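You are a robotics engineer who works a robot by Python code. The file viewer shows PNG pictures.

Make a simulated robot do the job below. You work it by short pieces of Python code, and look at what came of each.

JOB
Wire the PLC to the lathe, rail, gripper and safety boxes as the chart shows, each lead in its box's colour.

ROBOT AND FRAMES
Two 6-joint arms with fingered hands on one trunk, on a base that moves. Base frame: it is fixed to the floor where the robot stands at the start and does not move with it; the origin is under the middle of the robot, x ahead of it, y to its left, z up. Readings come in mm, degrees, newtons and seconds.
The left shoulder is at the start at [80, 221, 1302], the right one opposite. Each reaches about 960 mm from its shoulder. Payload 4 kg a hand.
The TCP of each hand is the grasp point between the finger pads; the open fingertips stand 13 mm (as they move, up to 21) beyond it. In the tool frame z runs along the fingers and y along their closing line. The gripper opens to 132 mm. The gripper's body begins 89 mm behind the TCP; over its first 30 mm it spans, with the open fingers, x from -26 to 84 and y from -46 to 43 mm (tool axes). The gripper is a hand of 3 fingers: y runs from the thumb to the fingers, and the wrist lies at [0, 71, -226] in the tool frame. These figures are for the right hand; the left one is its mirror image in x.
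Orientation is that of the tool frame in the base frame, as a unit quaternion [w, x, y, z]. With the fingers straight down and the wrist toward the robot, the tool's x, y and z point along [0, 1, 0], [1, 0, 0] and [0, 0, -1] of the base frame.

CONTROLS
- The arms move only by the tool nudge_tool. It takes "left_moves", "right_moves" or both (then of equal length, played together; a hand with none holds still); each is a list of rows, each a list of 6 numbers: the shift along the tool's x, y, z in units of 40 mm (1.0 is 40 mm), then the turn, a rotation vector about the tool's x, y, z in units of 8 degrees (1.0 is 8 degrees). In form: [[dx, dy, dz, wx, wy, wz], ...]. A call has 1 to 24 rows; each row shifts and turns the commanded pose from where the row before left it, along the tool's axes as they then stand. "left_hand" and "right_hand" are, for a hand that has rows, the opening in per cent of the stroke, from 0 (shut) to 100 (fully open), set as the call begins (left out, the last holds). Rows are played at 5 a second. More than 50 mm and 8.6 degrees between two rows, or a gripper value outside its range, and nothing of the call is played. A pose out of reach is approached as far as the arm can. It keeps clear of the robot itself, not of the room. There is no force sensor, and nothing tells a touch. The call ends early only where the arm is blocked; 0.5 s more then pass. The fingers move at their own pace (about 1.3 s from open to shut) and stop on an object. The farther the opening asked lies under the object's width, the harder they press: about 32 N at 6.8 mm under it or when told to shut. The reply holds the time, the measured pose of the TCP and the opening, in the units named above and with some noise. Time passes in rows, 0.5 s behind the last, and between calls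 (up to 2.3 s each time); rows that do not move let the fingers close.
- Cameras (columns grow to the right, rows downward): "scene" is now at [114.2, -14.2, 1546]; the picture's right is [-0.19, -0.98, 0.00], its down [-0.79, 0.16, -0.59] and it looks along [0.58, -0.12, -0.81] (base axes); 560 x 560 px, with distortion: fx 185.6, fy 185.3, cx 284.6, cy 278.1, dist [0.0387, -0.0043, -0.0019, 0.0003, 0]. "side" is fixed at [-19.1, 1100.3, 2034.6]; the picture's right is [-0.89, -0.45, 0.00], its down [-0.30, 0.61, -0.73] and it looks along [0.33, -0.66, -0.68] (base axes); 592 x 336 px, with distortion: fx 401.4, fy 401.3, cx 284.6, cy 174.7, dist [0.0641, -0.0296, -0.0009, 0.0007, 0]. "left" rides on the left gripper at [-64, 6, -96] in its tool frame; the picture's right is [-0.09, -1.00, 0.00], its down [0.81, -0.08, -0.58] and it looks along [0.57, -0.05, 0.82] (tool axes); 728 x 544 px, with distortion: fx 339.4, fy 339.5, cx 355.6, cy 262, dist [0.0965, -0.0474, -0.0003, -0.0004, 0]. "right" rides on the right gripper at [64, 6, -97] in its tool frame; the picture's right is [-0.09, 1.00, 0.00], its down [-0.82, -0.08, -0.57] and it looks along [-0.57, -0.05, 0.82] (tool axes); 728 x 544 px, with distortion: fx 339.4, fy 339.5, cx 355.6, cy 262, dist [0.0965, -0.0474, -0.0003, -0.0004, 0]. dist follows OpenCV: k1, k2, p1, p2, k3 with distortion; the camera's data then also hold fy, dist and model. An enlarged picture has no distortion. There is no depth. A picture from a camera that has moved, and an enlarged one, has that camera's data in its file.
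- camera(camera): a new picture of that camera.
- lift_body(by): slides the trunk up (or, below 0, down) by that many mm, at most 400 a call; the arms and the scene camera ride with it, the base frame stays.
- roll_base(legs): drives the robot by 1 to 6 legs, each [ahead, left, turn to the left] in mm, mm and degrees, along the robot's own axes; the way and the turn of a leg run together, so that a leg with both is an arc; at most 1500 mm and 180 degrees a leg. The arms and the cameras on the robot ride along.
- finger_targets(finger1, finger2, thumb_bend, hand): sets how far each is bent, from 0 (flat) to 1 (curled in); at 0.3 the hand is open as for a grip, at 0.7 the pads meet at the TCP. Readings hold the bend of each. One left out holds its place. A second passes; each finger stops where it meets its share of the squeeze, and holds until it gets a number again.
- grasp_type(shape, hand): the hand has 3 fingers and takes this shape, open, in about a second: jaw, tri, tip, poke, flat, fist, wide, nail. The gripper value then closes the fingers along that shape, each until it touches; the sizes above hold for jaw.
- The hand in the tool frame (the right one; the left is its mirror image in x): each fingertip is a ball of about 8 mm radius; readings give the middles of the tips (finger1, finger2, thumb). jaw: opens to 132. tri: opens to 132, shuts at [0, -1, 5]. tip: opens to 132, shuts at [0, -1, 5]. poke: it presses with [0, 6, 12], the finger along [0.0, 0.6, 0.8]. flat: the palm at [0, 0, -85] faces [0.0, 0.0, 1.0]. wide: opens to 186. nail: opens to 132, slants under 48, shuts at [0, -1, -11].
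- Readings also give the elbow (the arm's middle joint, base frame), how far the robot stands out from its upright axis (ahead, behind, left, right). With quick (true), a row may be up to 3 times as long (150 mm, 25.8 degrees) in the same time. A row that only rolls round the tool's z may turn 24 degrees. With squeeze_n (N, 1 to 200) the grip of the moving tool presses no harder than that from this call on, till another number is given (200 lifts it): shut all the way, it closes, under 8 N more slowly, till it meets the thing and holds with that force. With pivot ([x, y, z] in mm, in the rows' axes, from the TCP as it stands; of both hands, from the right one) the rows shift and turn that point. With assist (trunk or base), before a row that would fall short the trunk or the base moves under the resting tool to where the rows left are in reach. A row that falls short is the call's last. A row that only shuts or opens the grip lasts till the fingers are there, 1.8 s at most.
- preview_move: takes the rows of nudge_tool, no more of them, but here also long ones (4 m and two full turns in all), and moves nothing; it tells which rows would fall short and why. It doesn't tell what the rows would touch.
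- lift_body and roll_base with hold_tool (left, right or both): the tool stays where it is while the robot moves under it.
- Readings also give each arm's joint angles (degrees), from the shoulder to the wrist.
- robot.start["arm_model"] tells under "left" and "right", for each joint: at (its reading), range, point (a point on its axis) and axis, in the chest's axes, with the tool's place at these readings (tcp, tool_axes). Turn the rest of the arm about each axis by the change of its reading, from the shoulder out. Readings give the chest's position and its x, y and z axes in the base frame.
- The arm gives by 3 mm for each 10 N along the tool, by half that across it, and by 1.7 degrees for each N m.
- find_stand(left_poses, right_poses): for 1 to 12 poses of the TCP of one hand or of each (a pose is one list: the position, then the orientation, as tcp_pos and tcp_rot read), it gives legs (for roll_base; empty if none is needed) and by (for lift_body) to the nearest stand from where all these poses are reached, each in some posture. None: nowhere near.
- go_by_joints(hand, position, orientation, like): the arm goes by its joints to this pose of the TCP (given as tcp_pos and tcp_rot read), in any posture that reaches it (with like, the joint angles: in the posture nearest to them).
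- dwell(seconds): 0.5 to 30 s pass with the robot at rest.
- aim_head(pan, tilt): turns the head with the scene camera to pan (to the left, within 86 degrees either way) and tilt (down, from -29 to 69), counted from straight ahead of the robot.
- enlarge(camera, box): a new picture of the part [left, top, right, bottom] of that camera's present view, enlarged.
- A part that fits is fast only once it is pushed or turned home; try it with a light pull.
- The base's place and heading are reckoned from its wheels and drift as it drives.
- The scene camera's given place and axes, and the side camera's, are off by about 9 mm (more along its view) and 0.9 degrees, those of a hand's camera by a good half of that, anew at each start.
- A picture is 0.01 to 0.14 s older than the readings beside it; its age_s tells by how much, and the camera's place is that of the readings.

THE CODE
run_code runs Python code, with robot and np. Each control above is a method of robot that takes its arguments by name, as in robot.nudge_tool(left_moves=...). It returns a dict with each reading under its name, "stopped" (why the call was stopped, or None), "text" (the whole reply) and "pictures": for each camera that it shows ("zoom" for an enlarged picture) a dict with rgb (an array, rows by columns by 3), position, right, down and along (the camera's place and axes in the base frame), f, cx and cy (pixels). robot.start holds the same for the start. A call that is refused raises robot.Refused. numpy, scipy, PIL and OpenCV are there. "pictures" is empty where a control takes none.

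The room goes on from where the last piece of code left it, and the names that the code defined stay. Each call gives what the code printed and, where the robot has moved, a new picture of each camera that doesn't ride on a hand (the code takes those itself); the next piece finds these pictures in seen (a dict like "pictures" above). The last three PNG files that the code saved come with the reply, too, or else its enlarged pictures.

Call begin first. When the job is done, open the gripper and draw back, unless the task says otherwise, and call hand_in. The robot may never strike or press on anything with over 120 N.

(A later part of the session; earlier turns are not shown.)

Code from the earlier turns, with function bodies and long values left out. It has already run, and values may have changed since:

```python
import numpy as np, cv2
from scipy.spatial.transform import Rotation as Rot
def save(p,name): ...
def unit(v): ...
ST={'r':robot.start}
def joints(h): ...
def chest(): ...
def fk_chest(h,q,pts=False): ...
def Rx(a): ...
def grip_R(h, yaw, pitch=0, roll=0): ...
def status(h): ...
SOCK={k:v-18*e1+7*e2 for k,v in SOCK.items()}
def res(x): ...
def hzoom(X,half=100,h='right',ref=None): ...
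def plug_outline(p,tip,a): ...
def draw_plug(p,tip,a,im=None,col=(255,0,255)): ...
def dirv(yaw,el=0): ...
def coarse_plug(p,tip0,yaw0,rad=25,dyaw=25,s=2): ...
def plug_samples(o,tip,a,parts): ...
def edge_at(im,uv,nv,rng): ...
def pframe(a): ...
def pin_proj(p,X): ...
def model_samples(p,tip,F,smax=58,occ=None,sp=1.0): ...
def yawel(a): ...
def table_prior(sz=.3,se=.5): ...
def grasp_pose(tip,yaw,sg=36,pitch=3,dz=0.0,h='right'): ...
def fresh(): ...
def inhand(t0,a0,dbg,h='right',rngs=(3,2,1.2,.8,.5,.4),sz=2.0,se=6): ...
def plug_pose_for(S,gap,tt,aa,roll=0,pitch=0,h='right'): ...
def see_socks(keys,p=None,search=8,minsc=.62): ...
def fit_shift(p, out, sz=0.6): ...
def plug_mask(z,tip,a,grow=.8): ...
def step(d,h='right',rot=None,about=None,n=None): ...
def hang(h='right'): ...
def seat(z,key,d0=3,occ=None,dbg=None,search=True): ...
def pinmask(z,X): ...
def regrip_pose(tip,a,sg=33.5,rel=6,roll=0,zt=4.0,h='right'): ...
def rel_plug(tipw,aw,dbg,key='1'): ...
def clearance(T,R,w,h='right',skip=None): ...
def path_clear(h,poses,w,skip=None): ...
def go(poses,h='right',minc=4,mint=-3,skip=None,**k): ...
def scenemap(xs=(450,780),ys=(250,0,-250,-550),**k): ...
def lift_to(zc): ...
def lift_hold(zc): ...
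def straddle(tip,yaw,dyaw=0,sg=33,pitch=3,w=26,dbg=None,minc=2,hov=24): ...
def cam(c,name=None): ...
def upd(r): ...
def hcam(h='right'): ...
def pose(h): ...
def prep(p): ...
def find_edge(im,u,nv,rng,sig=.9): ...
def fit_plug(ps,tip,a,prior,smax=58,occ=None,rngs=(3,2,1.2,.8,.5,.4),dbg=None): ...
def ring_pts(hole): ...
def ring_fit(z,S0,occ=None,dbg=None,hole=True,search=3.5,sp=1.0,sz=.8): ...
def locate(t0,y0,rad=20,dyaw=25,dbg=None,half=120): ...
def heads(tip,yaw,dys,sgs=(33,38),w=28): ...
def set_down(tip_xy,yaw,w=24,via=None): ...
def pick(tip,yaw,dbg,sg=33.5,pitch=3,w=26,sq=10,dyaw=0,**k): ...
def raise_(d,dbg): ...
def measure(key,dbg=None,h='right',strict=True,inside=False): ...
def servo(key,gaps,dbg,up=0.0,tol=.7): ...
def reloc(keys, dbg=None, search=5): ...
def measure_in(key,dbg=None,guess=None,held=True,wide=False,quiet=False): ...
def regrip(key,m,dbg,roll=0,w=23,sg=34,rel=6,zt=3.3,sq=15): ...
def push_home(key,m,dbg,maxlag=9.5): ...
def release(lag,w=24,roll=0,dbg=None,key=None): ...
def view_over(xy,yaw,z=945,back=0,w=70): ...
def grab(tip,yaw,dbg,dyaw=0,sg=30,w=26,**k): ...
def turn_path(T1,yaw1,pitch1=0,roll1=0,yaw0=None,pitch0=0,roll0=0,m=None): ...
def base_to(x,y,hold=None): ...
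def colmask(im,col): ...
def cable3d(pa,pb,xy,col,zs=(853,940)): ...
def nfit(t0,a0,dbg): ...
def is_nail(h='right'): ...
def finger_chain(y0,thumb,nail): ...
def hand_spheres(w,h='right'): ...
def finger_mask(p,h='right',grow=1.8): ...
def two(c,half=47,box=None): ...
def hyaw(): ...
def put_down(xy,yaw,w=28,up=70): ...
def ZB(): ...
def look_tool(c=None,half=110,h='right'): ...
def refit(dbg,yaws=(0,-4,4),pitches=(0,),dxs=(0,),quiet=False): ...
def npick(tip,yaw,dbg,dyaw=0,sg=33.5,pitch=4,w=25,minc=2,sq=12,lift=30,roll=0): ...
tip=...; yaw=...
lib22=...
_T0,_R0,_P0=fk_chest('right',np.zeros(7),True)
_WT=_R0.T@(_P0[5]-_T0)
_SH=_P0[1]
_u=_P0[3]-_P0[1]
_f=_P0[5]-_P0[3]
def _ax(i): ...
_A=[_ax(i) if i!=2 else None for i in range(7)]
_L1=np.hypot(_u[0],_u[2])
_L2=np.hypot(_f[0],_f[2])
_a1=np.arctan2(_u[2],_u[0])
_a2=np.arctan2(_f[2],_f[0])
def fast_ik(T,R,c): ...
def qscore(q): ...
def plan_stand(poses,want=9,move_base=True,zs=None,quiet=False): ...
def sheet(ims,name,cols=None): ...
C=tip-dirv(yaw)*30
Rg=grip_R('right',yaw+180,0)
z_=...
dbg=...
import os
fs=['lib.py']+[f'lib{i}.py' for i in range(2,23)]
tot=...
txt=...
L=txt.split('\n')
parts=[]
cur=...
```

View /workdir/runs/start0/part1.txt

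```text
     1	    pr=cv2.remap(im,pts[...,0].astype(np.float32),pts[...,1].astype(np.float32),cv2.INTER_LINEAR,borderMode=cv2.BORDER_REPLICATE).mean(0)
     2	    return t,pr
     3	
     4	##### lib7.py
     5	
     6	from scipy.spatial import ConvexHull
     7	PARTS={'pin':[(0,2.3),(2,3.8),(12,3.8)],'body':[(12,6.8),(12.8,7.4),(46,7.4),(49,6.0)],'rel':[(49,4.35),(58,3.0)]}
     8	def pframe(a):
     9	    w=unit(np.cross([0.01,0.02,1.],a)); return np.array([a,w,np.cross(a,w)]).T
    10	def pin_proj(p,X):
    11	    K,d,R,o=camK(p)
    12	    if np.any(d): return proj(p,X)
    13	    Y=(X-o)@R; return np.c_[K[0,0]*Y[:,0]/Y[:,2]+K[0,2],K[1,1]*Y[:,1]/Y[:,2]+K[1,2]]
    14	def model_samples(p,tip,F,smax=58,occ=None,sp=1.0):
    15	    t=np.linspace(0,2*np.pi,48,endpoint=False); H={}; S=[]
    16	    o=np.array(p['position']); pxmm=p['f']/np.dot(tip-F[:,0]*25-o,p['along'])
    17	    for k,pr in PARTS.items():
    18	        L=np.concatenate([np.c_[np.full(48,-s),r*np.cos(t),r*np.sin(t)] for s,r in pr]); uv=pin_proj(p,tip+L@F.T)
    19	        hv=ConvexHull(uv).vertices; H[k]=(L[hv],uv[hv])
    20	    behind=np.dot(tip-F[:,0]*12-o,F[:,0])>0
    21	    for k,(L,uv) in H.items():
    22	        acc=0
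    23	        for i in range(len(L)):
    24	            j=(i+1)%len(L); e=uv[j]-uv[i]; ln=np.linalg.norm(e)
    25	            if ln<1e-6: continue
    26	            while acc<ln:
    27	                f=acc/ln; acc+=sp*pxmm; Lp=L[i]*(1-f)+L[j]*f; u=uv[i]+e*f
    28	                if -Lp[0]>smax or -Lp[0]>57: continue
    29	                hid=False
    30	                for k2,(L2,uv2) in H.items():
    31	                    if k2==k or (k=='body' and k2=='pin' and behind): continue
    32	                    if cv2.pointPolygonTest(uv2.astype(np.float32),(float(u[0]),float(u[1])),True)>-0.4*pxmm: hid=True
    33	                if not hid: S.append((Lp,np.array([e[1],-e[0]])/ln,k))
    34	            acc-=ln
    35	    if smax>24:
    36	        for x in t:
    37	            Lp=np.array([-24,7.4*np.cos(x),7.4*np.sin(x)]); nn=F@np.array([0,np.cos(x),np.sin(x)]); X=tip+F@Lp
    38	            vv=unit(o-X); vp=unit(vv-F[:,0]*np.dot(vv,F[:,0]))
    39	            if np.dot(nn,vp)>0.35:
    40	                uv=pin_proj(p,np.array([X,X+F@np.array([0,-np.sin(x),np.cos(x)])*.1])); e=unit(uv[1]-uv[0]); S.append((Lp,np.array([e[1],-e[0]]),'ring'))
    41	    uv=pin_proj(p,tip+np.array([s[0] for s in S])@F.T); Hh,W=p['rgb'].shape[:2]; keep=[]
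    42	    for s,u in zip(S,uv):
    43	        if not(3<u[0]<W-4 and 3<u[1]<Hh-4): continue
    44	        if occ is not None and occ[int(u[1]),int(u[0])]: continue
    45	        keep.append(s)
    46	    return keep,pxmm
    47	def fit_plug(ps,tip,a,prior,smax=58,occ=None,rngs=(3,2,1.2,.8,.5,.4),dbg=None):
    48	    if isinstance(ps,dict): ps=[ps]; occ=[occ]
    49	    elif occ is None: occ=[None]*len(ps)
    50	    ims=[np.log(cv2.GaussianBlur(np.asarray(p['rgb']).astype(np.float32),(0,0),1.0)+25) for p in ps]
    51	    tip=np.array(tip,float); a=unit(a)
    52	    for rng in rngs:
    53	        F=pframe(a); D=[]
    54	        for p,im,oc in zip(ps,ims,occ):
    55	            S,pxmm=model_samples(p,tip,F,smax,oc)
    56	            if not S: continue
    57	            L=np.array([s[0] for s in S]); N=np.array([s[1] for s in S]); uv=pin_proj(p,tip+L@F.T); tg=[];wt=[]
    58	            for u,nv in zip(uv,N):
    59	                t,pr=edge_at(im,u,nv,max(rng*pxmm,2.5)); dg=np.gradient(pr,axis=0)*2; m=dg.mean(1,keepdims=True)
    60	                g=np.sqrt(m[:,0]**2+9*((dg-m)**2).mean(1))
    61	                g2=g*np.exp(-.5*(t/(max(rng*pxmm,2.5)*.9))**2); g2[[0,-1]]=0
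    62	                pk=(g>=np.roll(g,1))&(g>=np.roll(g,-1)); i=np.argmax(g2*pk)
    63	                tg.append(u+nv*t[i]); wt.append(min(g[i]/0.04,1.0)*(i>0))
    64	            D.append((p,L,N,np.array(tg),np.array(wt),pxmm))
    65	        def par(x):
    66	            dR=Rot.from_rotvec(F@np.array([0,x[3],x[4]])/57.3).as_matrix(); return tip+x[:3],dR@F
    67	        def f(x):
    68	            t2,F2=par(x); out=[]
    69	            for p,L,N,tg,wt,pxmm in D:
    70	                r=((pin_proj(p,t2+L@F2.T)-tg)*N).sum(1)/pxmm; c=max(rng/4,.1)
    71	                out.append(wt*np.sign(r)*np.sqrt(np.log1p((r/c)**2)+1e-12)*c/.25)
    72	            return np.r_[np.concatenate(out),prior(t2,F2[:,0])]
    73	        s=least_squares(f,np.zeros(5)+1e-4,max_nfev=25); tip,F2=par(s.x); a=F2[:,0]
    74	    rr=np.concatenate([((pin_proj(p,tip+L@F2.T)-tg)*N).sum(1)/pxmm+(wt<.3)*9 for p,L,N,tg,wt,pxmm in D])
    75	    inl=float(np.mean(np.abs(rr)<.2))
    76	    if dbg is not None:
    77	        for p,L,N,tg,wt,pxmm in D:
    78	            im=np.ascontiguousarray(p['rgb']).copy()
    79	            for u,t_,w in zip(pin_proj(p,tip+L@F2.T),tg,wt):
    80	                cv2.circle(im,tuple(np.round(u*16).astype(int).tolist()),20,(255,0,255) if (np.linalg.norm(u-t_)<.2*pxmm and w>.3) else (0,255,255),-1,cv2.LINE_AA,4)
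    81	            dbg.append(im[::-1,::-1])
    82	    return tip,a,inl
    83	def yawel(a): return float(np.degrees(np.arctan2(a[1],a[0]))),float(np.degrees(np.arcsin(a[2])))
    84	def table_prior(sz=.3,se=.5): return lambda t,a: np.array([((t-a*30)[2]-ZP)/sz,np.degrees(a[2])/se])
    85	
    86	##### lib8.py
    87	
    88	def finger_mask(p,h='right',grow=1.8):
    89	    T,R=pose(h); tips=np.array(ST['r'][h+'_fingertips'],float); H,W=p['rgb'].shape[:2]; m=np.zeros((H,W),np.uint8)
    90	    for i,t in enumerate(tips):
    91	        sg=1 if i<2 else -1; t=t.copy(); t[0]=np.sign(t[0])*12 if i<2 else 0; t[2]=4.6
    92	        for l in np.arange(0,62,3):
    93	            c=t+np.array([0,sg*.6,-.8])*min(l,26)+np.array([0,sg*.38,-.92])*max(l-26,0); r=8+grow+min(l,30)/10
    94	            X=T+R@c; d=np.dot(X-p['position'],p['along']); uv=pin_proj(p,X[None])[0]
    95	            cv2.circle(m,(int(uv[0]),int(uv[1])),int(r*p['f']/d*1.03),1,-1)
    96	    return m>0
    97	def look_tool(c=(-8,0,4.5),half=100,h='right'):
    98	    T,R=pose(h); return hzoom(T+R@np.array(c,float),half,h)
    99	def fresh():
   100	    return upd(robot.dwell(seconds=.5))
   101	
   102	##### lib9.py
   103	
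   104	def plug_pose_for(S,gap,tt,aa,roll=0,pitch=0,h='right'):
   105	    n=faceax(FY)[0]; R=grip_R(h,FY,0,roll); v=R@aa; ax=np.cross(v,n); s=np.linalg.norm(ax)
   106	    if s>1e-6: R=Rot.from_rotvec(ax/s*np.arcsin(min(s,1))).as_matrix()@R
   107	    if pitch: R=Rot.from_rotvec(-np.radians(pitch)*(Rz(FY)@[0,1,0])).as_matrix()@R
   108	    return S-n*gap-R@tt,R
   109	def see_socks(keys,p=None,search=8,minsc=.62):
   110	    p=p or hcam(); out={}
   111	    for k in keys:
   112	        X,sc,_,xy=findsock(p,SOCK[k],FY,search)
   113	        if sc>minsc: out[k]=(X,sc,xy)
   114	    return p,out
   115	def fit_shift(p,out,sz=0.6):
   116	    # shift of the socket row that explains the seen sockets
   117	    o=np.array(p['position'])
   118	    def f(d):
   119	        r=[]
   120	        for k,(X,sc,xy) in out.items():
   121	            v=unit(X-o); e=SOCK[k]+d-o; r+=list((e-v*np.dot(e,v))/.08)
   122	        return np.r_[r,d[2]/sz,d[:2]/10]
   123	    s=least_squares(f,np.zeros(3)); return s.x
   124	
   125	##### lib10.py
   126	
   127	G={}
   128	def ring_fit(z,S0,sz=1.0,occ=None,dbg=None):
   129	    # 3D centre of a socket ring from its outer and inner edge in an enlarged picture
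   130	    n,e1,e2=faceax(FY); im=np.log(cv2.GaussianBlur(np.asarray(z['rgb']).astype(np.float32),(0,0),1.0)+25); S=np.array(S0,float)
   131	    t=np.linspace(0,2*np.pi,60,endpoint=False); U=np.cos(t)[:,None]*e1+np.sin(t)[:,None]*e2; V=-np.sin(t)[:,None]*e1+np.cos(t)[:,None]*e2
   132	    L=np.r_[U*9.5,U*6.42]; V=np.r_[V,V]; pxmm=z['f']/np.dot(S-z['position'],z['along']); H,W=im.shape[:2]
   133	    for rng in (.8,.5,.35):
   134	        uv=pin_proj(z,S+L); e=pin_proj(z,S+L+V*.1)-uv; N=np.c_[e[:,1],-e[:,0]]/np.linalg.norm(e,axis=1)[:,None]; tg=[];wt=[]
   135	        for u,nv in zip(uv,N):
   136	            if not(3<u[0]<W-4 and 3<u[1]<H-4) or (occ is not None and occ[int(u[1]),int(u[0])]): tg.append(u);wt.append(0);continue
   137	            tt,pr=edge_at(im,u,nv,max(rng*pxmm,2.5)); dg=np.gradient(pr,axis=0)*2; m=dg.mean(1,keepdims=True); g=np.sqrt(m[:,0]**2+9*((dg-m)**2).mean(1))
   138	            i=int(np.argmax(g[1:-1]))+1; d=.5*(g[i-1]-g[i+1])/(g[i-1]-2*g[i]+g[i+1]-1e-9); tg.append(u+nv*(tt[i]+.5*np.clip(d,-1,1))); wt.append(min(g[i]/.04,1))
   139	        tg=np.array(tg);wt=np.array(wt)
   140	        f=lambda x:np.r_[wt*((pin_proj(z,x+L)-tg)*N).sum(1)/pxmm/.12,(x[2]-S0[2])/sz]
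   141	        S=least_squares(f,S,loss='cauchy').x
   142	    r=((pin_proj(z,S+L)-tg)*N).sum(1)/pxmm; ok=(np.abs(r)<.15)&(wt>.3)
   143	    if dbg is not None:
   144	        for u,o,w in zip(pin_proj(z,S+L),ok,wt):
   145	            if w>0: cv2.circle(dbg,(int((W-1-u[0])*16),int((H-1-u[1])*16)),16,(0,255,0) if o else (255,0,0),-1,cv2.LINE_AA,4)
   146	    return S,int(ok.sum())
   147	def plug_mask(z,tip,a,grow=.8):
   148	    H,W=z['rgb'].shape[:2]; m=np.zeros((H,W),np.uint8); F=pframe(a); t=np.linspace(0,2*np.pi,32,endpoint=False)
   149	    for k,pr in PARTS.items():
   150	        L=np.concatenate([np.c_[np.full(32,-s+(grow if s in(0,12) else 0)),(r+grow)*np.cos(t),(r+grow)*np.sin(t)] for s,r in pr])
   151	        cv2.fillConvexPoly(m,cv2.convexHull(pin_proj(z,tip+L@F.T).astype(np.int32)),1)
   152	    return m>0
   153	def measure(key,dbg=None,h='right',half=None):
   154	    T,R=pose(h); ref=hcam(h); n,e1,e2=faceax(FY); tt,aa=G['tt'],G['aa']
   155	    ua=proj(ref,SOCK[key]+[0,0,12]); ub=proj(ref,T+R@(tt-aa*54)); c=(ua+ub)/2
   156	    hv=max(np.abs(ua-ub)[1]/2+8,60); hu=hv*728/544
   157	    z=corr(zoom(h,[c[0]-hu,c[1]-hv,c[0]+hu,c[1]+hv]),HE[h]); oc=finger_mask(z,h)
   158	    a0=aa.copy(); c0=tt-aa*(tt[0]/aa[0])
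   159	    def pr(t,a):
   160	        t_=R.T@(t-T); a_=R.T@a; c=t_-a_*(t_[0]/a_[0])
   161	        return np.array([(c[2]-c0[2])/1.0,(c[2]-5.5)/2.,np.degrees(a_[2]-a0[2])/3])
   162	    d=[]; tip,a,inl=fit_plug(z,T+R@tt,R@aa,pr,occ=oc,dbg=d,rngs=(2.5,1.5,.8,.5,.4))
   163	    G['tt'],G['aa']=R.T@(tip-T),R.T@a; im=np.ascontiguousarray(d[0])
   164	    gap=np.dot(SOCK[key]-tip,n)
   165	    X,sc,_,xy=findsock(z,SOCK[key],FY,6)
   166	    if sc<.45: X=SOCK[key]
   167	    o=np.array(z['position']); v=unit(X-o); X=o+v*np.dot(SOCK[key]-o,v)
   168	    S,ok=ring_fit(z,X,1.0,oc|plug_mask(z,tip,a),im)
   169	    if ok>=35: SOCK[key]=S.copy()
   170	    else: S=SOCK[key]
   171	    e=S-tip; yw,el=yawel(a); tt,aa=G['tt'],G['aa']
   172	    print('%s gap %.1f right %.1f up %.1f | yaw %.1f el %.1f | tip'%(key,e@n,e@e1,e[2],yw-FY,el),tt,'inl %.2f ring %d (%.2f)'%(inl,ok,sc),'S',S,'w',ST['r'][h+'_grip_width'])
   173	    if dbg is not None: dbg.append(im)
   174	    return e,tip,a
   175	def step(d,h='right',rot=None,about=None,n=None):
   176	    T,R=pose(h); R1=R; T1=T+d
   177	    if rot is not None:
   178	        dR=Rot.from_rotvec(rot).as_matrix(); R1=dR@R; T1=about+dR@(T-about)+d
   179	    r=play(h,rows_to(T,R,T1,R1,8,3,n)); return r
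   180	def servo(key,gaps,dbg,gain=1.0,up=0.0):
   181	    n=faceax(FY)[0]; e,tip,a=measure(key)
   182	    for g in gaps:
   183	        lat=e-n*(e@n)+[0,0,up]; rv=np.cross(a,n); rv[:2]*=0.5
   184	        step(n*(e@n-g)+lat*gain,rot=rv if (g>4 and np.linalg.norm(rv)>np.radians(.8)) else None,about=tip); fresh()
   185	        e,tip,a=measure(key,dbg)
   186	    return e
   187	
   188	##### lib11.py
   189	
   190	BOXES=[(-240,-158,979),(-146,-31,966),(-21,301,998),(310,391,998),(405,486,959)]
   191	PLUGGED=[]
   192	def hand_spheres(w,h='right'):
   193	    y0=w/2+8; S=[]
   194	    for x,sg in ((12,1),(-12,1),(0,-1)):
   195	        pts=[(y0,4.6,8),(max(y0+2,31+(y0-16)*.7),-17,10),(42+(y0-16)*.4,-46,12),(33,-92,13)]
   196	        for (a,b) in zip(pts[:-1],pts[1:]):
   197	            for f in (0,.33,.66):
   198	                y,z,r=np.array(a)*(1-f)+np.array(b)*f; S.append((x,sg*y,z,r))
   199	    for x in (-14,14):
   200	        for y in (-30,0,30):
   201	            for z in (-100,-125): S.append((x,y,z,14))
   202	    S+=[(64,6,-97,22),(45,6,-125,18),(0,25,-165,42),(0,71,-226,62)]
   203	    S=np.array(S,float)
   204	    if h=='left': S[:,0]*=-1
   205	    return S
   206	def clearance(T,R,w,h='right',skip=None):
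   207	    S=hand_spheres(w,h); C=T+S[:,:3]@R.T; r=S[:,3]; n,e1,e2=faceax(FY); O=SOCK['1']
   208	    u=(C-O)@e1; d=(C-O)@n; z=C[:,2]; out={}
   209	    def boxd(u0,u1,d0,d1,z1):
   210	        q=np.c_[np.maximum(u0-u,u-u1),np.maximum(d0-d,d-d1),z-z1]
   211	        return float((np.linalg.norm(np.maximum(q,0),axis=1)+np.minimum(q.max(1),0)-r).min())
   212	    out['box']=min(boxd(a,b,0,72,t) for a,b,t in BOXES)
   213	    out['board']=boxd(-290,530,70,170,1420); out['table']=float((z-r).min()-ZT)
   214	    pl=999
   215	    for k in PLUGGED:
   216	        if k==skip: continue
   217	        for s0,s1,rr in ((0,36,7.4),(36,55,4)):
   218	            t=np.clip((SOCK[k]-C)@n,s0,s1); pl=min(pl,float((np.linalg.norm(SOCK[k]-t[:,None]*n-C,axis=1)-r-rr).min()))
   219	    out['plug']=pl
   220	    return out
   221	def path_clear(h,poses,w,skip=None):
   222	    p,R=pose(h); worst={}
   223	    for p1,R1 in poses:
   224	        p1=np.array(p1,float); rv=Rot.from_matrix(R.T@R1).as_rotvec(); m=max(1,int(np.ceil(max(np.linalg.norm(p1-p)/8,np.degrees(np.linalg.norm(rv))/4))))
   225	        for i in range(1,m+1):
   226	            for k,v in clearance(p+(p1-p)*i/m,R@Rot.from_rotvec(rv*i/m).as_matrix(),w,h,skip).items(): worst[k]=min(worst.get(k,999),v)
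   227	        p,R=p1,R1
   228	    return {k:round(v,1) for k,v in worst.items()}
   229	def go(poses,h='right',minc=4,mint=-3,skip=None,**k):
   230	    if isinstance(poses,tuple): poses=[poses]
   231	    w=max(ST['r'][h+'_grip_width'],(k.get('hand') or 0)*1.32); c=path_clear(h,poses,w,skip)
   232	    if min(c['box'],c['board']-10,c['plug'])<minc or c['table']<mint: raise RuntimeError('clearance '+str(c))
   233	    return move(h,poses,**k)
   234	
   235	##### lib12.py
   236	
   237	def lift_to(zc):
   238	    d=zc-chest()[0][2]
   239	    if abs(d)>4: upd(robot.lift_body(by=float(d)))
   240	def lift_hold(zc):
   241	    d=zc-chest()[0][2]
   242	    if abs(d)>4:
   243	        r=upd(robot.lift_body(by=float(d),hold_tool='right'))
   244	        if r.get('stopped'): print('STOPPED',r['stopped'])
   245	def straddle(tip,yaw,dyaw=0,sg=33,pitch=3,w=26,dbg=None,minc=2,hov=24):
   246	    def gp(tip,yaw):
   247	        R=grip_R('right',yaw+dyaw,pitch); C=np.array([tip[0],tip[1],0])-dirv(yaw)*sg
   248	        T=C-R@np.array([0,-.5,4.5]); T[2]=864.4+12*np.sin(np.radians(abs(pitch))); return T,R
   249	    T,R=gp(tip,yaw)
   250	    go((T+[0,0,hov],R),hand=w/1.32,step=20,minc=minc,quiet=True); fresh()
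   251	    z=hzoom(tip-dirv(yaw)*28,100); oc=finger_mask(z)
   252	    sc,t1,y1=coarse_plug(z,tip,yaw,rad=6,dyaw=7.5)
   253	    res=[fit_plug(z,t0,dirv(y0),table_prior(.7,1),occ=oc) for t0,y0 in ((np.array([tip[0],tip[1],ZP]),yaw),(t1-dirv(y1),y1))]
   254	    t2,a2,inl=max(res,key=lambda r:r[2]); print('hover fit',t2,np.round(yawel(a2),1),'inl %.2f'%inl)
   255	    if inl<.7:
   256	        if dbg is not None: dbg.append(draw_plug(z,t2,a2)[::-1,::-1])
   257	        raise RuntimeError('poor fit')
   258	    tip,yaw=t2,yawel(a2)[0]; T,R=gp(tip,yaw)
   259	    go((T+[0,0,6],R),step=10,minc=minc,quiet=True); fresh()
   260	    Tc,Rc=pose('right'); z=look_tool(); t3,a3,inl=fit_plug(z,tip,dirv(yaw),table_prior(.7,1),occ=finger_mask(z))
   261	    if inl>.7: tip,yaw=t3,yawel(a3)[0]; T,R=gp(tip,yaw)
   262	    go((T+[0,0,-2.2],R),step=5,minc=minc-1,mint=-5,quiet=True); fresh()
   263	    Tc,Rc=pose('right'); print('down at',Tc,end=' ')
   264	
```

View /workdir/runs/start0/part2.txt

```text
     1	    G['tt'],G['aa'],inl=inhand(Rc.T@(tip-Tc),Rc.T@dirv(yaw),dbg if dbg is not None else [],sz=3)
     2	    return tip,yaw
     3	def refit(dbg,yaws=(0,),pitches=(0,),dxs=(0,)):
     4	    T,R=pose('right'); z=look_tool(); oc=finger_mask(z); tt,aa=G['tt'],G['aa']; c0=tt-aa*(tt[0]/aa[0]); s0=-tt[0]/-aa[0]; best=None
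     5	    def pr(t,a):
     6	        t_=R.T@(t-T); a_=R.T@a; c=t_-a_*(t_[0]/a_[0])
     7	        return np.array([(c[2]-5.3)/1.5,np.degrees(a_[2]-aa[2])/5])
     8	    for yw in yaws:
     9	      for pi in pitches:
    10	        for dx in dxs:
    11	            a0=unit([-1,np.tan(np.radians(yw)),aa[2]+np.radians(pi)]); t0=np.array([0,-.5,5.3])+a0*(abs(s0)+dx); d=[]
    12	            t,a,inl=fit_plug(z,T+R@t0,R@a0,pr,occ=oc,dbg=d)
    13	            if best is None or inl>best[2]: best=(t,a,inl,d[0])
    14	            if inl>.93: break
    15	        if best[2]>.93: break
    16	      if best[2]>.93: break
    17	    t,a,inl,im=best; dbg.append(im); tt,aa=R.T@(t-T),R.T@a; G.update(tt=tt,aa=aa); c=tt-aa*(tt[0]/aa[0])
    18	    print('in hand: tip',tt,'axis',c[1:],'yaw %.1f pitch %.1f'%(np.degrees(aa[1]),np.degrees(aa[2])),'inl %.2f'%inl,'w',ST['r']['right_grip_width'],ST['r']['right_fingertips'])
    19	    return inl
    20	
    21	##### lib13.py
    22	
    23	CC={}
    24	def cam(c,name=None):
    25	    p=robot.camera(camera=c)['pictures'][c]
    26	    if name: save(p,name)
    27	    return p
    28	def upd(r):
    29	    if 'left_tcp_pos' in r: ST['r']=r; CC.clear()
    30	    return r
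    31	def hcam(h='right'):
    32	    if h not in CC: CC[h]=cam(h)
    33	    return corr(CC[h],HE[h])
    34	def pose(h):
    35	    r=ST['r']
    36	    if h=='right':
    37	        hcam(h); K,d,Rc,o=camK(CC[h]); R=Rc@MOUNT[1].T; return o-R@MOUNT[0],R
    38	    return np.array(r[h+'_tcp_pos'],float), q2R(r[h+'_tcp_rot'])
    39	def prep(p): return cv2.GaussianBlur(np.asarray(p['rgb']).astype(np.float32),(0,0),1.0)
    40	def find_edge(im,u,nv,rng,sig=.9):
    41	    t,pr=edge_at(im,u,nv,rng); dg=np.gradient(pr,axis=0)*2; m=dg.mean(1,keepdims=True)
    42	    g=np.sqrt(m[:,0]**2+6*((dg-m)**2).mean(1))
    43	    loc=cv2.blur(pr.mean(1)[:,None].astype(np.float32),(1,17),borderType=cv2.BORDER_REPLICATE)[:,0]+25
    44	    pk=(g>=np.roll(g,1))&(g>=np.roll(g,-1)); pk[[0,-1]]=False
    45	    sc=np.sqrt(g/loc)*np.exp(-.25*(t/(rng*sig))**2)*pk; i=int(np.argmax(sc))
    46	    if sc[i]<=0: return u,0.
    47	    d=np.clip(.5*(g[i-1]-g[i+1])/(g[i-1]-2*g[i]+g[i+1]-1e-9),-1,1)
    48	    return u+nv*(t[i]+.5*d),float(min(g[i]/loc[i]/.03,1))
    49	def fit_plug(ps,tip,a,prior,smax=58,occ=None,rngs=(3,2,1.2,.8,.5,.4),dbg=None):
    50	    if isinstance(ps,dict): ps=[ps]; occ=[occ]
    51	    elif occ is None: occ=[None]*len(ps)
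    52	    ims=[prep(p) for p in ps]; tip=np.array(tip,float); a=unit(a)
    53	    for rng in rngs:
    54	        F=pframe(a); D=[]
    55	        for p,im,oc in zip(ps,ims,occ):
    56	            S,pxmm=model_samples(p,tip,F,smax,oc)
    57	            if not S: continue
    58	            L=np.array([s[0] for s in S]); N=np.array([s[1] for s in S]); uv=pin_proj(p,tip+L@F.T)
    59	            E=[find_edge(im,u,nv,max(rng*pxmm,3)) for u,nv in zip(uv,N)]
    60	            wt=np.array([e[1]*(.35 if s[2]=='ring' else 1) for e,s in zip(E,S)])
    61	            D.append((p,L,N,np.array([e[0] for e in E]),wt,pxmm))
    62	        if not D: return tip,a,0.
    63	        def par(x):
    64	            dR=Rot.from_rotvec(F@np.array([0,x[3],x[4]])/57.3).as_matrix(); return tip+x[:3],dR@F
    65	        def f(x):
    66	            t2,F2=par(x); out=[]
    67	            for p,L,N,tg,wt,pxmm in D:
    68	                r=((pin_proj(p,t2+L@F2.T)-tg)*N).sum(1)/pxmm; c=max(rng/4,.1)
    69	                out.append(wt*np.sign(r)*np.sqrt(np.log1p((r/c)**2)+1e-12)*c/.2)
    70	            return np.r_[np.concatenate(out),prior(t2,F2[:,0])]
    71	        s=least_squares(f,np.zeros(5)+1e-4,max_nfev=25); tip,F2=par(s.x); a=F2[:,0]
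    72	    rr=np.concatenate([((pin_proj(p,tip+L@F2.T)-tg)*N).sum(1)/pxmm+(wt<.12)*9 for p,L,N,tg,wt,pxmm in D])
    73	    inl=float(np.mean(np.abs(rr)<.2))
    74	    if dbg is not None:
    75	        for p,L,N,tg,wt,pxmm in D:
    76	            im=np.ascontiguousarray(p['rgb']).copy()
    77	            for u,t_,w in zip(pin_proj(p,tip+L@F2.T),tg,wt):
    78	                cv2.circle(im,tuple(np.round(u*16).astype(int).tolist()),20,(255,0,255) if (np.linalg.norm(u-t_)<.2*pxmm and w>.12) else (0,255,255),-1,cv2.LINE_AA,4)
    79	            dbg.append(im[::-1,::-1])
    80	    return tip,a,inl
    81	def ring_pts(hole):
    82	    n,e1,e2=faceax(FY); t=np.linspace(0,2*np.pi,48,endpoint=False); U=np.cos(t)[:,None]*e1+np.sin(t)[:,None]*e2; V=-np.sin(t)[:,None]*e1+np.cos(t)[:,None]*e2
    83	    k=np.sin(t)>-.6
    84	    L=[U[k]*9.5,U*6.45]; T=[V[k],V]
    85	    if hole: L.append(U*4.48+n*.15); T.append(V)
    86	    return np.concatenate(L),np.concatenate(T)
    87	def ring_fit(z,S0,occ=None,dbg=None,hole=True,search=3.5,sp=1.0,sz=.8):
    88	    n,e1,e2=faceax(FY); im=prep(z); S0=np.array(S0,float); L,V=ring_pts(hole); H,W=im.shape[:2]
    89	    pxmm=z['f']/np.dot(S0-z['position'],z['along'])
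    90	    loc=cv2.blur(im.mean(2),(15,15))+25; gx=cv2.Sobel(im,cv2.CV_32F,1,0)/8; gy=cv2.Sobel(im,cv2.CV_32F,0,1)/8
    91	    def geo(S):
    92	        uv=pin_proj(z,S+L); e=pin_proj(z,S+L+V*.1)-uv; N=np.c_[e[:,1],-e[:,0]]/np.linalg.norm(e,axis=1)[:,None]
    93	        ok=(uv[:,0]>3)&(uv[:,0]<W-4)&(uv[:,1]>3)&(uv[:,1]<H-4); ui=np.clip(np.round(uv).astype(int),0,[W-1,H-1])
    94	        if occ is not None: ok&=~occ[ui[:,1],ui[:,0]]
    95	        return uv,N,ok,ui
    96	    best=(-1,S0)
    97	    for dx in np.arange(-search,search+.01,.25):
    98	        for dy in np.arange(-search*1.3,search*1.3+.01,.25):
    99	            S=S0+dx*e1+dy*e2; uv,N,ok,ui=geo(S); dg=gx[ui[:,1],ui[:,0]]*N[:,:1]+gy[ui[:,1],ui[:,0]]*N[:,1:]; m=dg.mean(1,keepdims=True)
   100	            g=np.sqrt(m[:,0]**2+6*((dg-m)**2).mean(1))/loc[ui[:,1],ui[:,0]]; sc=(np.minimum(g,.04)*ok).sum()/(ok.sum()+15)
   101	            if sc>best[0]: best=(sc,S)
   102	    S=best[1]
   103	    for rng in (.6,.4,.3):
   104	        uv,N,ok,ui=geo(S); E=[find_edge(im,u,nv,max(rng*pxmm,2.5)) if o else (u,0.) for u,nv,o in zip(uv,N,ok)]
   105	        tg=np.array([e[0] for e in E]); wt=np.array([e[1] for e in E])
   106	        def f(x):
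   107	            r=((pin_proj(z,x+L)-tg)*N).sum(1)/pxmm
   108	            return np.r_[wt*np.sign(r)*np.sqrt(np.log1p((r/.1)**2)+1e-12)*.5,(x[2]-902.0)/sz,np.dot(x-S0,n)/sp]
   109	        S=least_squares(f,S+1e-3).x
   110	    r=((pin_proj(z,S+L)-tg)*N).sum(1)/pxmm; good=(np.abs(r)<.15)&(wt>.25)
   111	    if dbg is not None:
   112	        for u,o,w in zip(pin_proj(z,S+L),good,ok):
   113	            if w: cv2.circle(dbg,(int((W-1-u[0])*16),int((H-1-u[1])*16)),16,(0,255,0) if o else (255,0,0),-1,cv2.LINE_AA,4)
   114	    return S,int(good.sum()),int(ok.sum())
   115	
   116	##### lib14.py
   117	
   118	def measure(key,dbg=None,h='right',strict=True,inside=False):
   119	    T,R=pose(h); ref=hcam(h); n,e1,e2=faceax(FY); tt,aa=G['tt'],G['aa']
   120	    ua=proj(ref,SOCK[key]+[0,0,14]); ub=proj(ref,T+R@(tt-aa*54)); c=(ua+ub)/2
   121	    hv=max(np.abs(ua-ub)[1]/2+10,60,np.abs(ua-ub)[0]/2); hu=hv*728/544
   122	    z=corr(zoom(h,[c[0]-hu,c[1]-hv,c[0]+hu,c[1]+hv]),HE[h]); oc=finger_mask(z,h)
   123	    a0=aa.copy(); c0=tt-aa*(tt[0]/aa[0])
   124	    def pr(t,a):
   125	        t_=R.T@(t-T); a_=R.T@a; c=t_-a_*(t_[0]/a_[0])
   126	        return np.array([(c[2]-c0[2])/.5,np.degrees(a_[2]-a0[2])/3])
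   127	    best=None
   128	    for rn in ((.8,.6,.4,.4),(2.5,1.5,.8,.5,.4)):
   129	        d=[]; tip,a,inl=fit_plug(z,T+R@tt,R@aa,pr,occ=oc,dbg=d,rngs=rn)
   130	        if best is None or inl>best[2]: best=(tip,a,inl,d[0])
   131	        if inl>.88: break
   132	    tip,a,inl,im=best; im=np.ascontiguousarray(im)
   133	    S,g,t=ring_fit(z,SOCK[key],oc|plug_mask(z,tip,a),im,hole=key in names[:5]+names[14:],search=3)
   134	    if dbg is not None: dbg.append(im)
   135	    jump=np.linalg.norm(S-SOCK[key]); e=S-tip; yw,el=yawel(a); t2,a2=R.T@(tip-T),R.T@a; c=t2-a2*(t2[0]/a2[0])
   136	    print('%s gap %.1f right %.1f up %.1f | yaw %.1f el %.1f | tip'%(key,e@n,e@e1,e[2],yw-FY,el),t2,'cz %.1f inl %.2f ring %d/%d jump %.1f'%(c[2],inl,g,t,jump),'w',ST['r'][h+'_grip_width'])
   137	    if strict and (inl<.7 or g<25 or g<.55*t or jump>3.2 or ST['r'][h+'_grip_width']<7): raise RuntimeError('doubtful measurement')
   138	    if inl>=.7: G['tt'],G['aa']=t2,a2
   139	    if g>=25 and jump<=3.2: SOCK[key]=SOCK[key]*.6+S*.4
   140	    return e,tip,a
   141	def servo(key,gaps,dbg,up=0.0,tol=.7):
   142	    n=faceax(FY)[0]; e,tip,a=measure(key,dbg); gaps=list(gaps); extra=0
   143	    while gaps:
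   144	        g=gaps.pop(0); lat=e-n*(e@n)+[0,0,up]; rv=np.cross(a,n)
   145	        if np.linalg.norm(lat)>6: raise RuntimeError('too far off')
   146	        step(n*(e@n-g)+lat,rot=rv*.8 if (g>4 and np.linalg.norm(rv)>np.radians(.8)) else None,about=tip); fresh()
   147	        e,tip,a=measure(key,dbg); lat=e-n*(e@n)+[0,0,up]
   148	        if not gaps and np.linalg.norm(lat)>tol and extra<3:
   149	            extra+=1; gaps=[min(max(e@n-.7,1.2),3)]
   150	    return e
   151	def reloc(keys,dbg=None,search=5):
   152	    # shift the whole row of sockets to fit the present view
   153	    ds=[]
   154	    for k in keys:
   155	        z=hzoom(SOCK[k],70); oc=finger_mask(z); im=np.ascontiguousarray(z['rgb'][::-1,::-1]).copy()
   156	        S,g,t=ring_fit(z,SOCK[k],oc,im,hole=k in names[:5]+names[14:],search=search,sp=6)
   157	        print('reloc',k,S-SOCK[k],g,t)
   158	        if dbg is not None: dbg.append(im)
   159	        if g>=45 and g>.6*t: ds.append(S-SOCK[k])
   160	    if not ds: raise RuntimeError('no socket seen')
   161	    d=np.mean(ds,0); d[2]=0
   162	    for k in SOCK: SOCK[k]=SOCK[k]+d
   163	    return d
   164	
   165	##### lib15.py
   166	
   167	def measure_in(key,dbg=None,guess=None,held=True,wide=False,quiet=False):
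   168	    T,R=pose('right'); n,e1,e2=faceax(FY)
   169	    if guess is None: t0,a0=T+R@G['tt'],R@G['aa']
   170	    else: t0,a0=guess
   171	    ref=hcam(); ua=proj(ref,SOCK[key]+[0,0,16]); ub=proj(ref,t0-a0*56); c=(ua+ub)/2
   172	    hv=max(np.abs(ua-ub)[1]/2+10,60,np.abs(ua-ub)[0]/2); hu=hv*728/544
   173	    z=corr(zoom('right',[c[0]-hu,c[1]-hv,c[0]+hu,c[1]+hv]),HE['right']); oc=finger_mask(z)
   174	    S,g,t=ring_fit(z,SOCK[key],oc|plug_mask(z,t0,a0,1.2),None,hole=False,search=1.75,sp=.7,sz=.6)
   175	    if g<10 or np.linalg.norm(S-SOCK[key])>2.8: S=SOCK[key].copy(); g=-g
   176	    d0=np.dot(t0-SOCK[key],n); best=None; pm=pinmask(z,S)
   177	    def pr(t,a):
   178	        m=t-a*np.dot(t-S,n)/np.dot(a,n)-S
   179	        return np.array([m@e1/.15,m[2]/.15,np.degrees(a[2]-a0[2])/4])
   180	    for dd in ((0,-1.5,1.5) if not wide else (0,-1.5,1.5,-3,3)):
   181	        for de in ((0,) if not wide else (0,-3,3)):
   182	            a1=unit(a0+[0,0,np.radians(de)]); d=[]
   183	            tip,a,inl=fit_plug(z,S+a1*(d0+dd),a1,pr,occ=oc|pm,dbg=d,rngs=(1.5,.9,.5,.4))
   184	            if best is None or inl>best[2]: best=(tip,a,inl,d[0])
   185	        if best[2]>.9: break
   186	    tip,a,inl,im=best; im=np.ascontiguousarray(im); H,W=im.shape[:2]
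   187	    for u in pin_proj(z,S+ring_pts(False)[0][:36]): cv2.circle(im,(int((W-1-u[0])*16),int((H-1-u[1])*16)),14,(0,255,0),-1,cv2.LINE_AA,4)
   188	    if dbg is not None: dbg.append(im)
   189	    dep=np.dot(tip-S,n); yw,el=yawel(a); t2,a2=R.T@(tip-T),R.T@a; c=t2-a2*(t2[0]/a2[0])
   190	    if not quiet: print('%s depth %.1f yaw %.1f el %.1f | tip'%(key,dep,yw-FY,el),t2,'cy %.1f cz %.1f inl %.2f ring %d | tcp-face %.1f'%(c[1],c[2],inl,g,(S-T)@n),'w',ST['r']['right_grip_width'],hang())
   191	    if inl>.65: G['tt'],G['aa']=t2,a2
   192	    return dict(dep=dep,tip=tip,a=a,S=S,inl=inl,c=c,tf=(S-T)@n,g=g)
   193	
   194	##### lib16.py
   195	
   196	def regrip(key,m,dbg,roll=0,w=23,sg=34,rel=6,zt=3.3,sq=15):
   197	    n,e1,e2=faceax(FY)
   198	    step(-n*1.0); grip('right',w)
   199	    a0=dirv(yawel(m['a'])[0],5); m=measure_in(key,dbg,guess=(SOCK[key]+a0*m['dep'],a0),wide=True)
   200	    if m['inl']<.7 or m['dep']<2.5: raise RuntimeError('plug not where expected')
   201	    for i in range(3):
   202	        T,R=pose('right'); Pg,Rg=regrip_pose(m['tip'],m['a'],sg,rel,roll,zt)
   203	        dt=R.T@(Pg-T); ang=np.degrees(Rot.from_matrix(R.T@Rg).magnitude())
   204	        if i and abs(dt[0])<1.1 and abs(dt[1])<1.3 and abs(dt[2])<.9 and ang<1.5: break
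   205	        play('right',rows_to(T,R,Pg,Rg,3,3))
   206	        m=measure_in(key,None,guess=(SOCK[key]+m['tip']-m['S'],m['a']))
   207	        if m['inl']<.7: raise RuntimeError('lost the plug')
   208	    grip('right',pct=0,squeeze_n=sq); fresh(); m=measure_in(key,dbg,guess=(SOCK[key]+m['tip']-m['S'],m['a']))
   209	    if m['inl']<.6 or ST['r']['right_grip_width']<7: raise RuntimeError('doubtful regrip')
   210	    rv=np.cross(m['a'],n)
   211	    if np.linalg.norm(rv)>np.radians(1):
   212	        step(np.zeros(3),rot=rv*.9,about=m['S'],n=3); m=measure_in(key,dbg)
   213	    return m
   214	
   215	##### lib17.py
   216	
   217	def push_home(key,m,dbg,maxlag=9.5):
   218	    n=faceax(FY)[0]; tf0=m['tf']; d0=m['dep']; cmd=0; tt,aa=G['tt'].copy(),G['aa'].copy(); home=0
   219	    while True:
   220	        dd=3 if not home else 2
   221	        step(n*dd,n=2); cmd+=dd; G['tt'],G['aa']=tt,aa
   222	        m=measure_in(key,dbg); adv=tf0-m['tf']; lag=cmd-adv
   223	        print('   cmd',cmd,'adv %.1f lag %.1f -> depth by hand %.1f'%(adv,lag,d0+adv))
   224	        if ST['r']['right_grip_width']<7: print('grip lost'); break
   225	        if home: break
   226	        if d0+adv>11.2: home=1
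   227	        if lag>maxlag: print('lag limit'); break
   228	    return lag
   229	def release(lag,w=24,roll=0,dbg=None,key=None):
   230	    n,e1,e2=faceax(FY)
   231	    step(-n*max(lag-1,0),n=3); grip('right',w)
   232	    T,R=pose('right'); go([(T-n*3-R[:,2]*8,R),(T-n*10-R[:,2]*30,R)],step=8,minc=-3,skip=key,quiet=True); fresh()
   233	    if key not in PLUGGED: PLUGGED.append(key)
   234	    z=hzoom(SOCK[key]-n*20,80)
   235	    if dbg is not None: dbg.append(z['rgb'][::-1,::-1])
   236	    return z
   237	
   238	##### lib18.py
   239	
   240	def view_over(xy,yaw,z=945,back=0,w=70):
   241	    d=dirv(yaw); go((np.array([xy[0]-d[0]*back,xy[1]-d[1]*back,z]),grip_R('right',yaw,0)),hand=w/1.32,quiet=True); fresh()
   242	def grab(tip,yaw,dbg,dyaw=0,sg=30,w=26,**k):
   243	    tip,yaw=straddle(tip,yaw,dyaw=dyaw,sg=sg,pitch=0,w=w,dbg=None,**k)
   244	    grip('right',pct=0,squeeze_n=10); fresh(); G['tt'],G['aa'],inl=inhand(G['tt'],G['aa'],dbg)
   245	    if ST['r']['right_grip_width']<7: raise RuntimeError('doubtful grip')
   246	    T,R=pose('right'); go((T+[0,0,30],R),step=8,mint=-5,minc=1,quiet=True)
   247	    print('w',ST['r']['right_grip_width'])
   248	def turn_path(T1,yaw1,pitch1=0,roll1=0,yaw0=None,pitch0=0,roll0=0,m=None):
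   249	    T0,R0=pose('right')
   250	    if yaw0 is None: yaw0=hyaw()
   251	    m=m or max(2,int(abs(yaw1-yaw0)/25)+1)
   252	    return [(T0+(np.array(T1,float)-T0)*t,grip_R('right',yaw0+(yaw1-yaw0)*t,pitch0+(pitch1-pitch0)*t,roll0+(roll1-roll0)*t)) for t in np.linspace(0,1,m+1)[1:]]
   253	def hyaw():
   254	    R=pose('right')[1]; return float(np.degrees(np.arctan2(R[1,1],R[0,1]))-90)
   255	
   256	##### lib19.py
   257	
   258	def colmask(im,col):
   259	    im=np.asarray(im).astype(np.float32); r,g,b=im[...,0],im[...,1],im[...,2]
   260	    if col=='orange': return (r>1.45*g)&(r>2*b)&(r>70)
   261	
```

View /workdir/runs/start0/part3.txt

```text
     1	    if col=='blue': return (b>1.35*r)&(b>1.2*g)&(b>75)
     2	    if col=='yellow': return (r>1.8*b)&(g>1.6*b)&(r<1.45*g)&(r>70)
     3	    if col=='grey': return (r>=g*.99)&(np.abs(r-b)<.1*r)&(r>95)
     4	def cable3d(pa,pb,xy,col,zs=(853,940)):
     5	    o=np.array(pa['position']); v=np.array([xy[0],xy[1],857.])-o; Z=np.arange(zs[0],zs[1],.5); X=o+((Z-o[2])/v[2])[:,None]*v
     6	    uv=np.round(proj(pb,X)).astype(int); m=colmask(pb['rgb'],col); H,W=m.shape
     7	    ok=(uv[:,0]>=0)&(uv[:,0]<W)&(uv[:,1]>=0)&(uv[:,1]<H); hit=np.zeros(len(Z),bool); hit[ok]=m[uv[ok,1],uv[ok,0]]
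     8	    out=[];i=0
     9	    while i<len(Z):
    10	        if hit[i]:
    11	            j=i
    12	            while j+1<len(Z) and hit[j+1]: j+=1
    13	            out.append(((X[i]+X[j])/2).round(1).tolist()); i=j
    14	        i+=1
    15	    return out
    16	
    17	##### lib20.py
    18	
    19	def is_nail(h='right'): return ST['r'][h+'_shape']=='nail'
    20	def finger_chain(y0,thumb,nail):
    21	    if not nail: return [(y0,4.6,8),(max(y0+2,31+(y0-16)*.7),-17,10),(42+(y0-16)*.4,-46,12),(33,-92,13)]
    22	    if thumb: return [(y0,-12,8),(y0+17,-26,10),(y0+35,-48,12),(33,-92,13)]
    23	    return [(y0,-11,8),(y0+24,-18,10),(y0+38,-47,12),(33,-92,13)]
    24	def hand_spheres(w,h='right'):
    25	    y0=w/2+8; S=[]
    26	    for x,sg in ((12,1),(-12,1),(0,-1)):
    27	        pts=finger_chain(y0,sg<0,is_nail(h) and w<50)
    28	        for (a,b) in zip(pts[:-1],pts[1:]):
    29	            for f in (0,.33,.66):
    30	                y,z,r=np.array(a)*(1-f)+np.array(b)*f; S.append((x,sg*y,z,r))
    31	    for x in (-14,14):
    32	        for y in (-30,0,30):
    33	            for z in (-100,-125): S.append((x,y,z,14))
    34	    S+=[(64,6,-97,22),(45,6,-125,18),(0,25,-165,42),(0,71,-226,62)]
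    35	    S=np.array(S,float)
    36	    if h=='left': S[:,0]*=-1
    37	    return S
    38	def finger_mask(p,h='right',grow=1.8):
    39	    T,R=pose(h); tips=np.array(ST['r'][h+'_fingertips'],float); H,W=p['rgb'].shape[:2]; m=np.zeros((H,W),np.uint8)
    40	    for i,t in enumerate(tips):
    41	        sg=1 if i<2 else -1; x=np.sign(t[0])*12 if i<2 else 0
    42	        pts=np.array(finger_chain(abs(t[1]),i==2,is_nail(h) and abs(t[1])<33),float)
    43	        for a,b in zip(pts[:-2],pts[1:-1]):
    44	            for f in np.linspace(0,1,10):
    45	                y,z,r=a*(1-f)+b*f; X=T+R@np.array([x,sg*y,z]); d=np.dot(X-p['position'],p['along']); uv=pin_proj(p,X[None])[0]
    46	                if np.abs(uv).max()<5000: cv2.circle(m,(int(uv[0]),int(uv[1])),int((r+grow)*p['f']/d*1.03),1,-1)
    47	    return m>0
    48	def two(c,half=47,box=None):
    49	    u,v=proj(cam('side'),c); box=box or [u-100,v-70,u+100,v+70]
    50	    return [zoom('side',box),zoomat('scene',c,half)]
    51	
    52	##### lib21.py
    53	
    54	def ZB(): return -10.8 if is_nail() else 5.0
    55	def look_tool(c=None,half=110,h='right'):
    56	    T,R=pose(h); c=(-8,0,ZB()) if c is None else c; return hzoom(T+R@np.array(c,float),half,h)
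    57	def refit(dbg,yaws=(0,-4,4),pitches=(0,),dxs=(0,),quiet=False):
    58	    T,R=pose('right'); tt,aa=G['tt'],G['aa']; sx=np.sign(aa[0]); z=look_tool((8*sx,0,ZB())); oc=finger_mask(z); best=None; c0=tt-aa*(tt[0]/aa[0]); s0=abs(tt[0]/aa[0])
    59	    def pr(t,a):
    60	        t_=R.T@(t-T); a_=R.T@a; c=t_-a_*(t_[0]/a_[0])
    61	        return np.array([(c[2]-ZB()-.3)/1.5,np.degrees(a_[2]-aa[2])/5])
    62	    for yw,pi,dx in [(y,p_,d) for y in yaws for p_ in pitches for d in dxs]:
    63	        a0=unit(aa+[0,np.radians(yw),np.radians(pi)]); t0=np.array([0,c0[1]*.5,c0[2]])+a0*(s0+dx); d=[]
    64	        t,a,inl=fit_plug(z,T+R@t0,R@a0,pr,occ=oc,dbg=d)
    65	        if best is None or inl>best[2]: best=(t,a,inl,d[0])
    66	        if inl>.9: break
    67	    t,a,inl,im=best; dbg.append(im); tt,aa=R.T@(t-T),R.T@a; c=tt-aa*(tt[0]/aa[0])
    68	    if inl>.6: G.update(tt=tt,aa=aa)
    69	    if not quiet: print('in hand: tip',tt,'axis',c[1:],'yaw %.1f pitch %.1f'%(np.degrees(aa[1]),np.degrees(aa[2])),'inl %.2f'%inl,'w',ST['r']['right_grip_width'])
    70	    return inl
    71	def npick(tip,yaw,dbg,dyaw=0,sg=33.5,pitch=4,w=25,minc=2,sq=12,lift=30,roll=0):
    72	    assert is_nail()
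    73	    def gp(tip,yaw):
    74	        R=grip_R('right',yaw+dyaw,pitch,roll); C=np.array([tip[0],tip[1],0])-dirv(yaw)*sg
    75	        T=C-R@np.array([0,-.5,-11]); T[2]=848.2+12*np.sin(np.radians(abs(pitch))); return T,R
    76	    tip=np.array([tip[0],tip[1],ZP]); T,R=gp(tip,yaw)
    77	    go((T+[0,0,26],R),hand=w/1.32,step=20,minc=minc,quiet=True); fresh()
    78	    z=hzoom(tip-dirv(yaw)*28,110); oc=finger_mask(z)
    79	    t2,a2,inl=fit_plug(z,tip,dirv(yaw),table_prior(.7,1),occ=oc)
    80	    if inl<.85:
    81	        sc,t1,y1=coarse_plug(z,tip,yaw,rad=6,dyaw=7.5); r2=fit_plug(z,t1-dirv(y1),dirv(y1),table_prior(.7,1),occ=oc)
    82	        if r2[2]>inl: t2,a2,inl=r2
    83	    if inl<.6: dbg.append(draw_plug(z,t2,a2)[::-1,::-1]); raise RuntimeError('poor hover fit %.2f'%inl)
    84	    tip,yaw=t2,yawel(a2)[0]; T,R=gp(tip,yaw)
    85	    go((T+[0,0,6],R),step=10,minc=minc,quiet=True); fresh()
    86	    z=hzoom(tip-dirv(yaw)*28,110); t3,a3,inl=fit_plug(z,tip,dirv(yaw),table_prior(.7,1),occ=finger_mask(z))
    87	    if inl>.6: tip,yaw=t3,yawel(a3)[0]; T,R=gp(tip,yaw)
    88	    go((T+[0,0,-2.0],R),step=5,minc=minc-1,mint=-5,quiet=True); fresh()
    89	    Tc,Rc=pose('right'); G['tt'],G['aa']=Rc.T@(tip-Tc),Rc.T@dirv(yaw)
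    90	    r=play('right',[[0]*6],0,squeeze_n=5); fresh(); inl=refit([],quiet=True)
    91	    if ST['r']['right_grip_width']<8: refit(dbg); raise RuntimeError('missed')
    92	    T,R=pose('right'); go((T+[0,0,lift],R),step=8,mint=-5,minc=1,quiet=True)
    93	    play('right',[[0]*6],0,squeeze_n=sq); fresh(); inl=refit(dbg,(0,-4,4),(0,-3),(0,))
    94	    if inl<.7 or ST['r']['right_grip_width']<7: raise RuntimeError('doubtful grip')
    95	
    96	##### lib22.py
    97	
    98	_T0,_R0,_P0=fk_chest('right',np.zeros(7),True)
    99	_WT=_R0.T@(_P0[5]-_T0); _SH=_P0[1]; _u=_P0[3]-_P0[1]; _f=_P0[5]-_P0[3]
   100	def _ax(i):
   101	    q=np.zeros(7); q[i]=1; return unit(Rot.from_matrix(fk_chest('right',q)[1]@_R0.T).as_rotvec())
   102	_A=[_ax(i) if i!=2 else None for i in range(7)]
   103	_L1=np.hypot(_u[0],_u[2]); _L2=np.hypot(_f[0],_f[2]); _a1=np.arctan2(_u[2],_u[0]); _a2=np.arctan2(_f[2],_f[0])
   104	def fast_ik(T,R,c):
   105	    W=T+R@_WT-c-_SH; rho=np.hypot(W[0],W[1]); D=np.hypot(rho,W[2])
   106	    if D>=_L1+_L2-.5: return None
   107	    az=np.arctan2(W[1],W[0]); b=np.arccos((D*D-_L1**2-_L2**2)/(2*_L1*_L2)); al=np.arctan2(W[2],rho)-np.arctan2(_L2*np.sin(b),_L1+_L2*np.cos(b))
   108	    q1=-np.degrees(az); q2=np.degrees(al-_a1); q4=np.degrees(b-(_a2-_a1))
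   109	    M=(Rot.from_rotvec(_A[0]*np.radians(q1))*Rot.from_rotvec(_A[1]*np.radians(q2+q4))).as_matrix().T@R@_R0.T
   110	    B=np.array([_A[4],_A[5],np.cross(_A[4],_A[5])]).T; M=B.T@M@B
   111	    q6=-np.degrees(np.arccos(np.clip(M[0,0],-1,1))); q5=np.degrees(np.arctan2(-M[1,0],M[2,0])); q7=np.degrees(np.arctan2(-M[0,1],-M[0,2]))
   112	    return np.array([q1,(q2+180)%360-180,0,q4,q5,q6,q7])
   113	def qscore(q):
   114	    if q is None: return -99
   115	    return min(115+q[5],(q[3]-18)*.45,(147-q[3])*.6,(172-abs(q[6]))*.6,(110-abs(q[4]))*.5,(100-abs(q[0]))*.5,(q[1]+55)*.5,-q[5]-12)
   116	def plan_stand(poses,want=9,move_base=True,zs=None,quiet=False):
   117	    bx,by,bh=ST['r']['robot x, y, heading']; c=chest()[0]; off=c-np.array([bx,by,0]); best=None
   118	    X=[bx] if not move_base else [bx]+list(range(-200,101,30)); Y=[by] if not move_base else [by]+list(range(-420,421,35))
   119	    for x in X:
   120	        for y in Y:
   121	            if x>75 and y>20 or y>300 and x>20: continue
   122	            for z in (zs or [c[2],1380,1430,1480,1520,1550,1580]):
   123	                cost=(np.hypot(x-bx,y-by)>1)*1.5+np.hypot(x-bx,y-by)/150+abs(z-c[2])/150
   124	                if best is not None and want-cost<best[0]: continue
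   125	                cc=np.array([x+off[0],y+off[1],z]); s=99
   126	                for T,R in poses:
   127	                    s=min(s,qscore(fast_ik(T,R,cc)))
   128	                    if best is not None and min(s,want)-cost<best[0]: break
   129	                v=min(s,want)-cost
   130	                if best is None or v>best[0]: best=(v,x,y,z,s)
   131	    if not quiet: print('stand',np.round(best[1:],1))
   132	    return best[1:]
   133	def sheet(ims,name,cols=None):
   134	    if not ims: return
   135	    ims=[np.asarray(i['rgb'] if isinstance(i,dict) else i) for i in ims]
   136	    cols=min(cols or len(ims),len(ims)); H=max(i.shape[0] for i in ims); W=max(i.shape[1] for i in ims)
   137	    out=np.zeros((H*((len(ims)+cols-1)//cols),W*cols,3),np.uint8)
   138	    for k,i in enumerate(ims): out[(k//cols)*H:(k//cols)*H+i.shape[0],(k%cols)*W:(k%cols)*W+i.shape[1]]=i
   139	    if out.shape[1]>1100: out=cv2.resize(out,None,fx=1100/out.shape[1],fy=1100/out.shape[1],interpolation=cv2.INTER_AREA)
   140	    save(out,name)
   141	
   142	
   143	
```

```python
status('right'); print(ST['r']['robot x, y, heading'],chest()[0])
for k in SOCK: print(k,SOCK[k])
cam('side','a.png'); cam('scene','b.png'); _=scenemap()
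```

```text
right p [ 597.9 -231.8 1401.9] q [   3.5   25.4    0.   135.4   -9.4 -103.7 -118.7] w 10.4 stopped None t 568.2
[3.6, -22.7, -0.3] [   3.3  -21.7 1575.4]
STOP [767.6 128.1 902.1]
LAMP [764.9  93.2 902.1]
DOOR [760.5  35.  902.1]
CHUCK [757.6  -0.7 901.9]
START [755.3 -34.9 901.8]
1 [750.4 -88.1 902.1]
2 [ 747.8 -123.   902.1]
3 [ 745.1 -157.9  902.1]
4 [ 742.4 -192.8  902.1]
5 [ 739.8 -227.7  902.1]
6 [ 737.1 -262.6  902.1]
7 [ 734.4 -297.5  902.1]
8 [ 731.8 -332.4  902.1]
9 [ 729.1 -367.3  902.1]
HOME [ 724.9 -421.6  902.1]
RUN [ 722.3 -456.5  902.1]
OPEN [ 717.7 -516.8  902.1]
SHUT [ 715.  -551.7  902.1]
at 573 s; pictures: a.png, b.png, map.png
```

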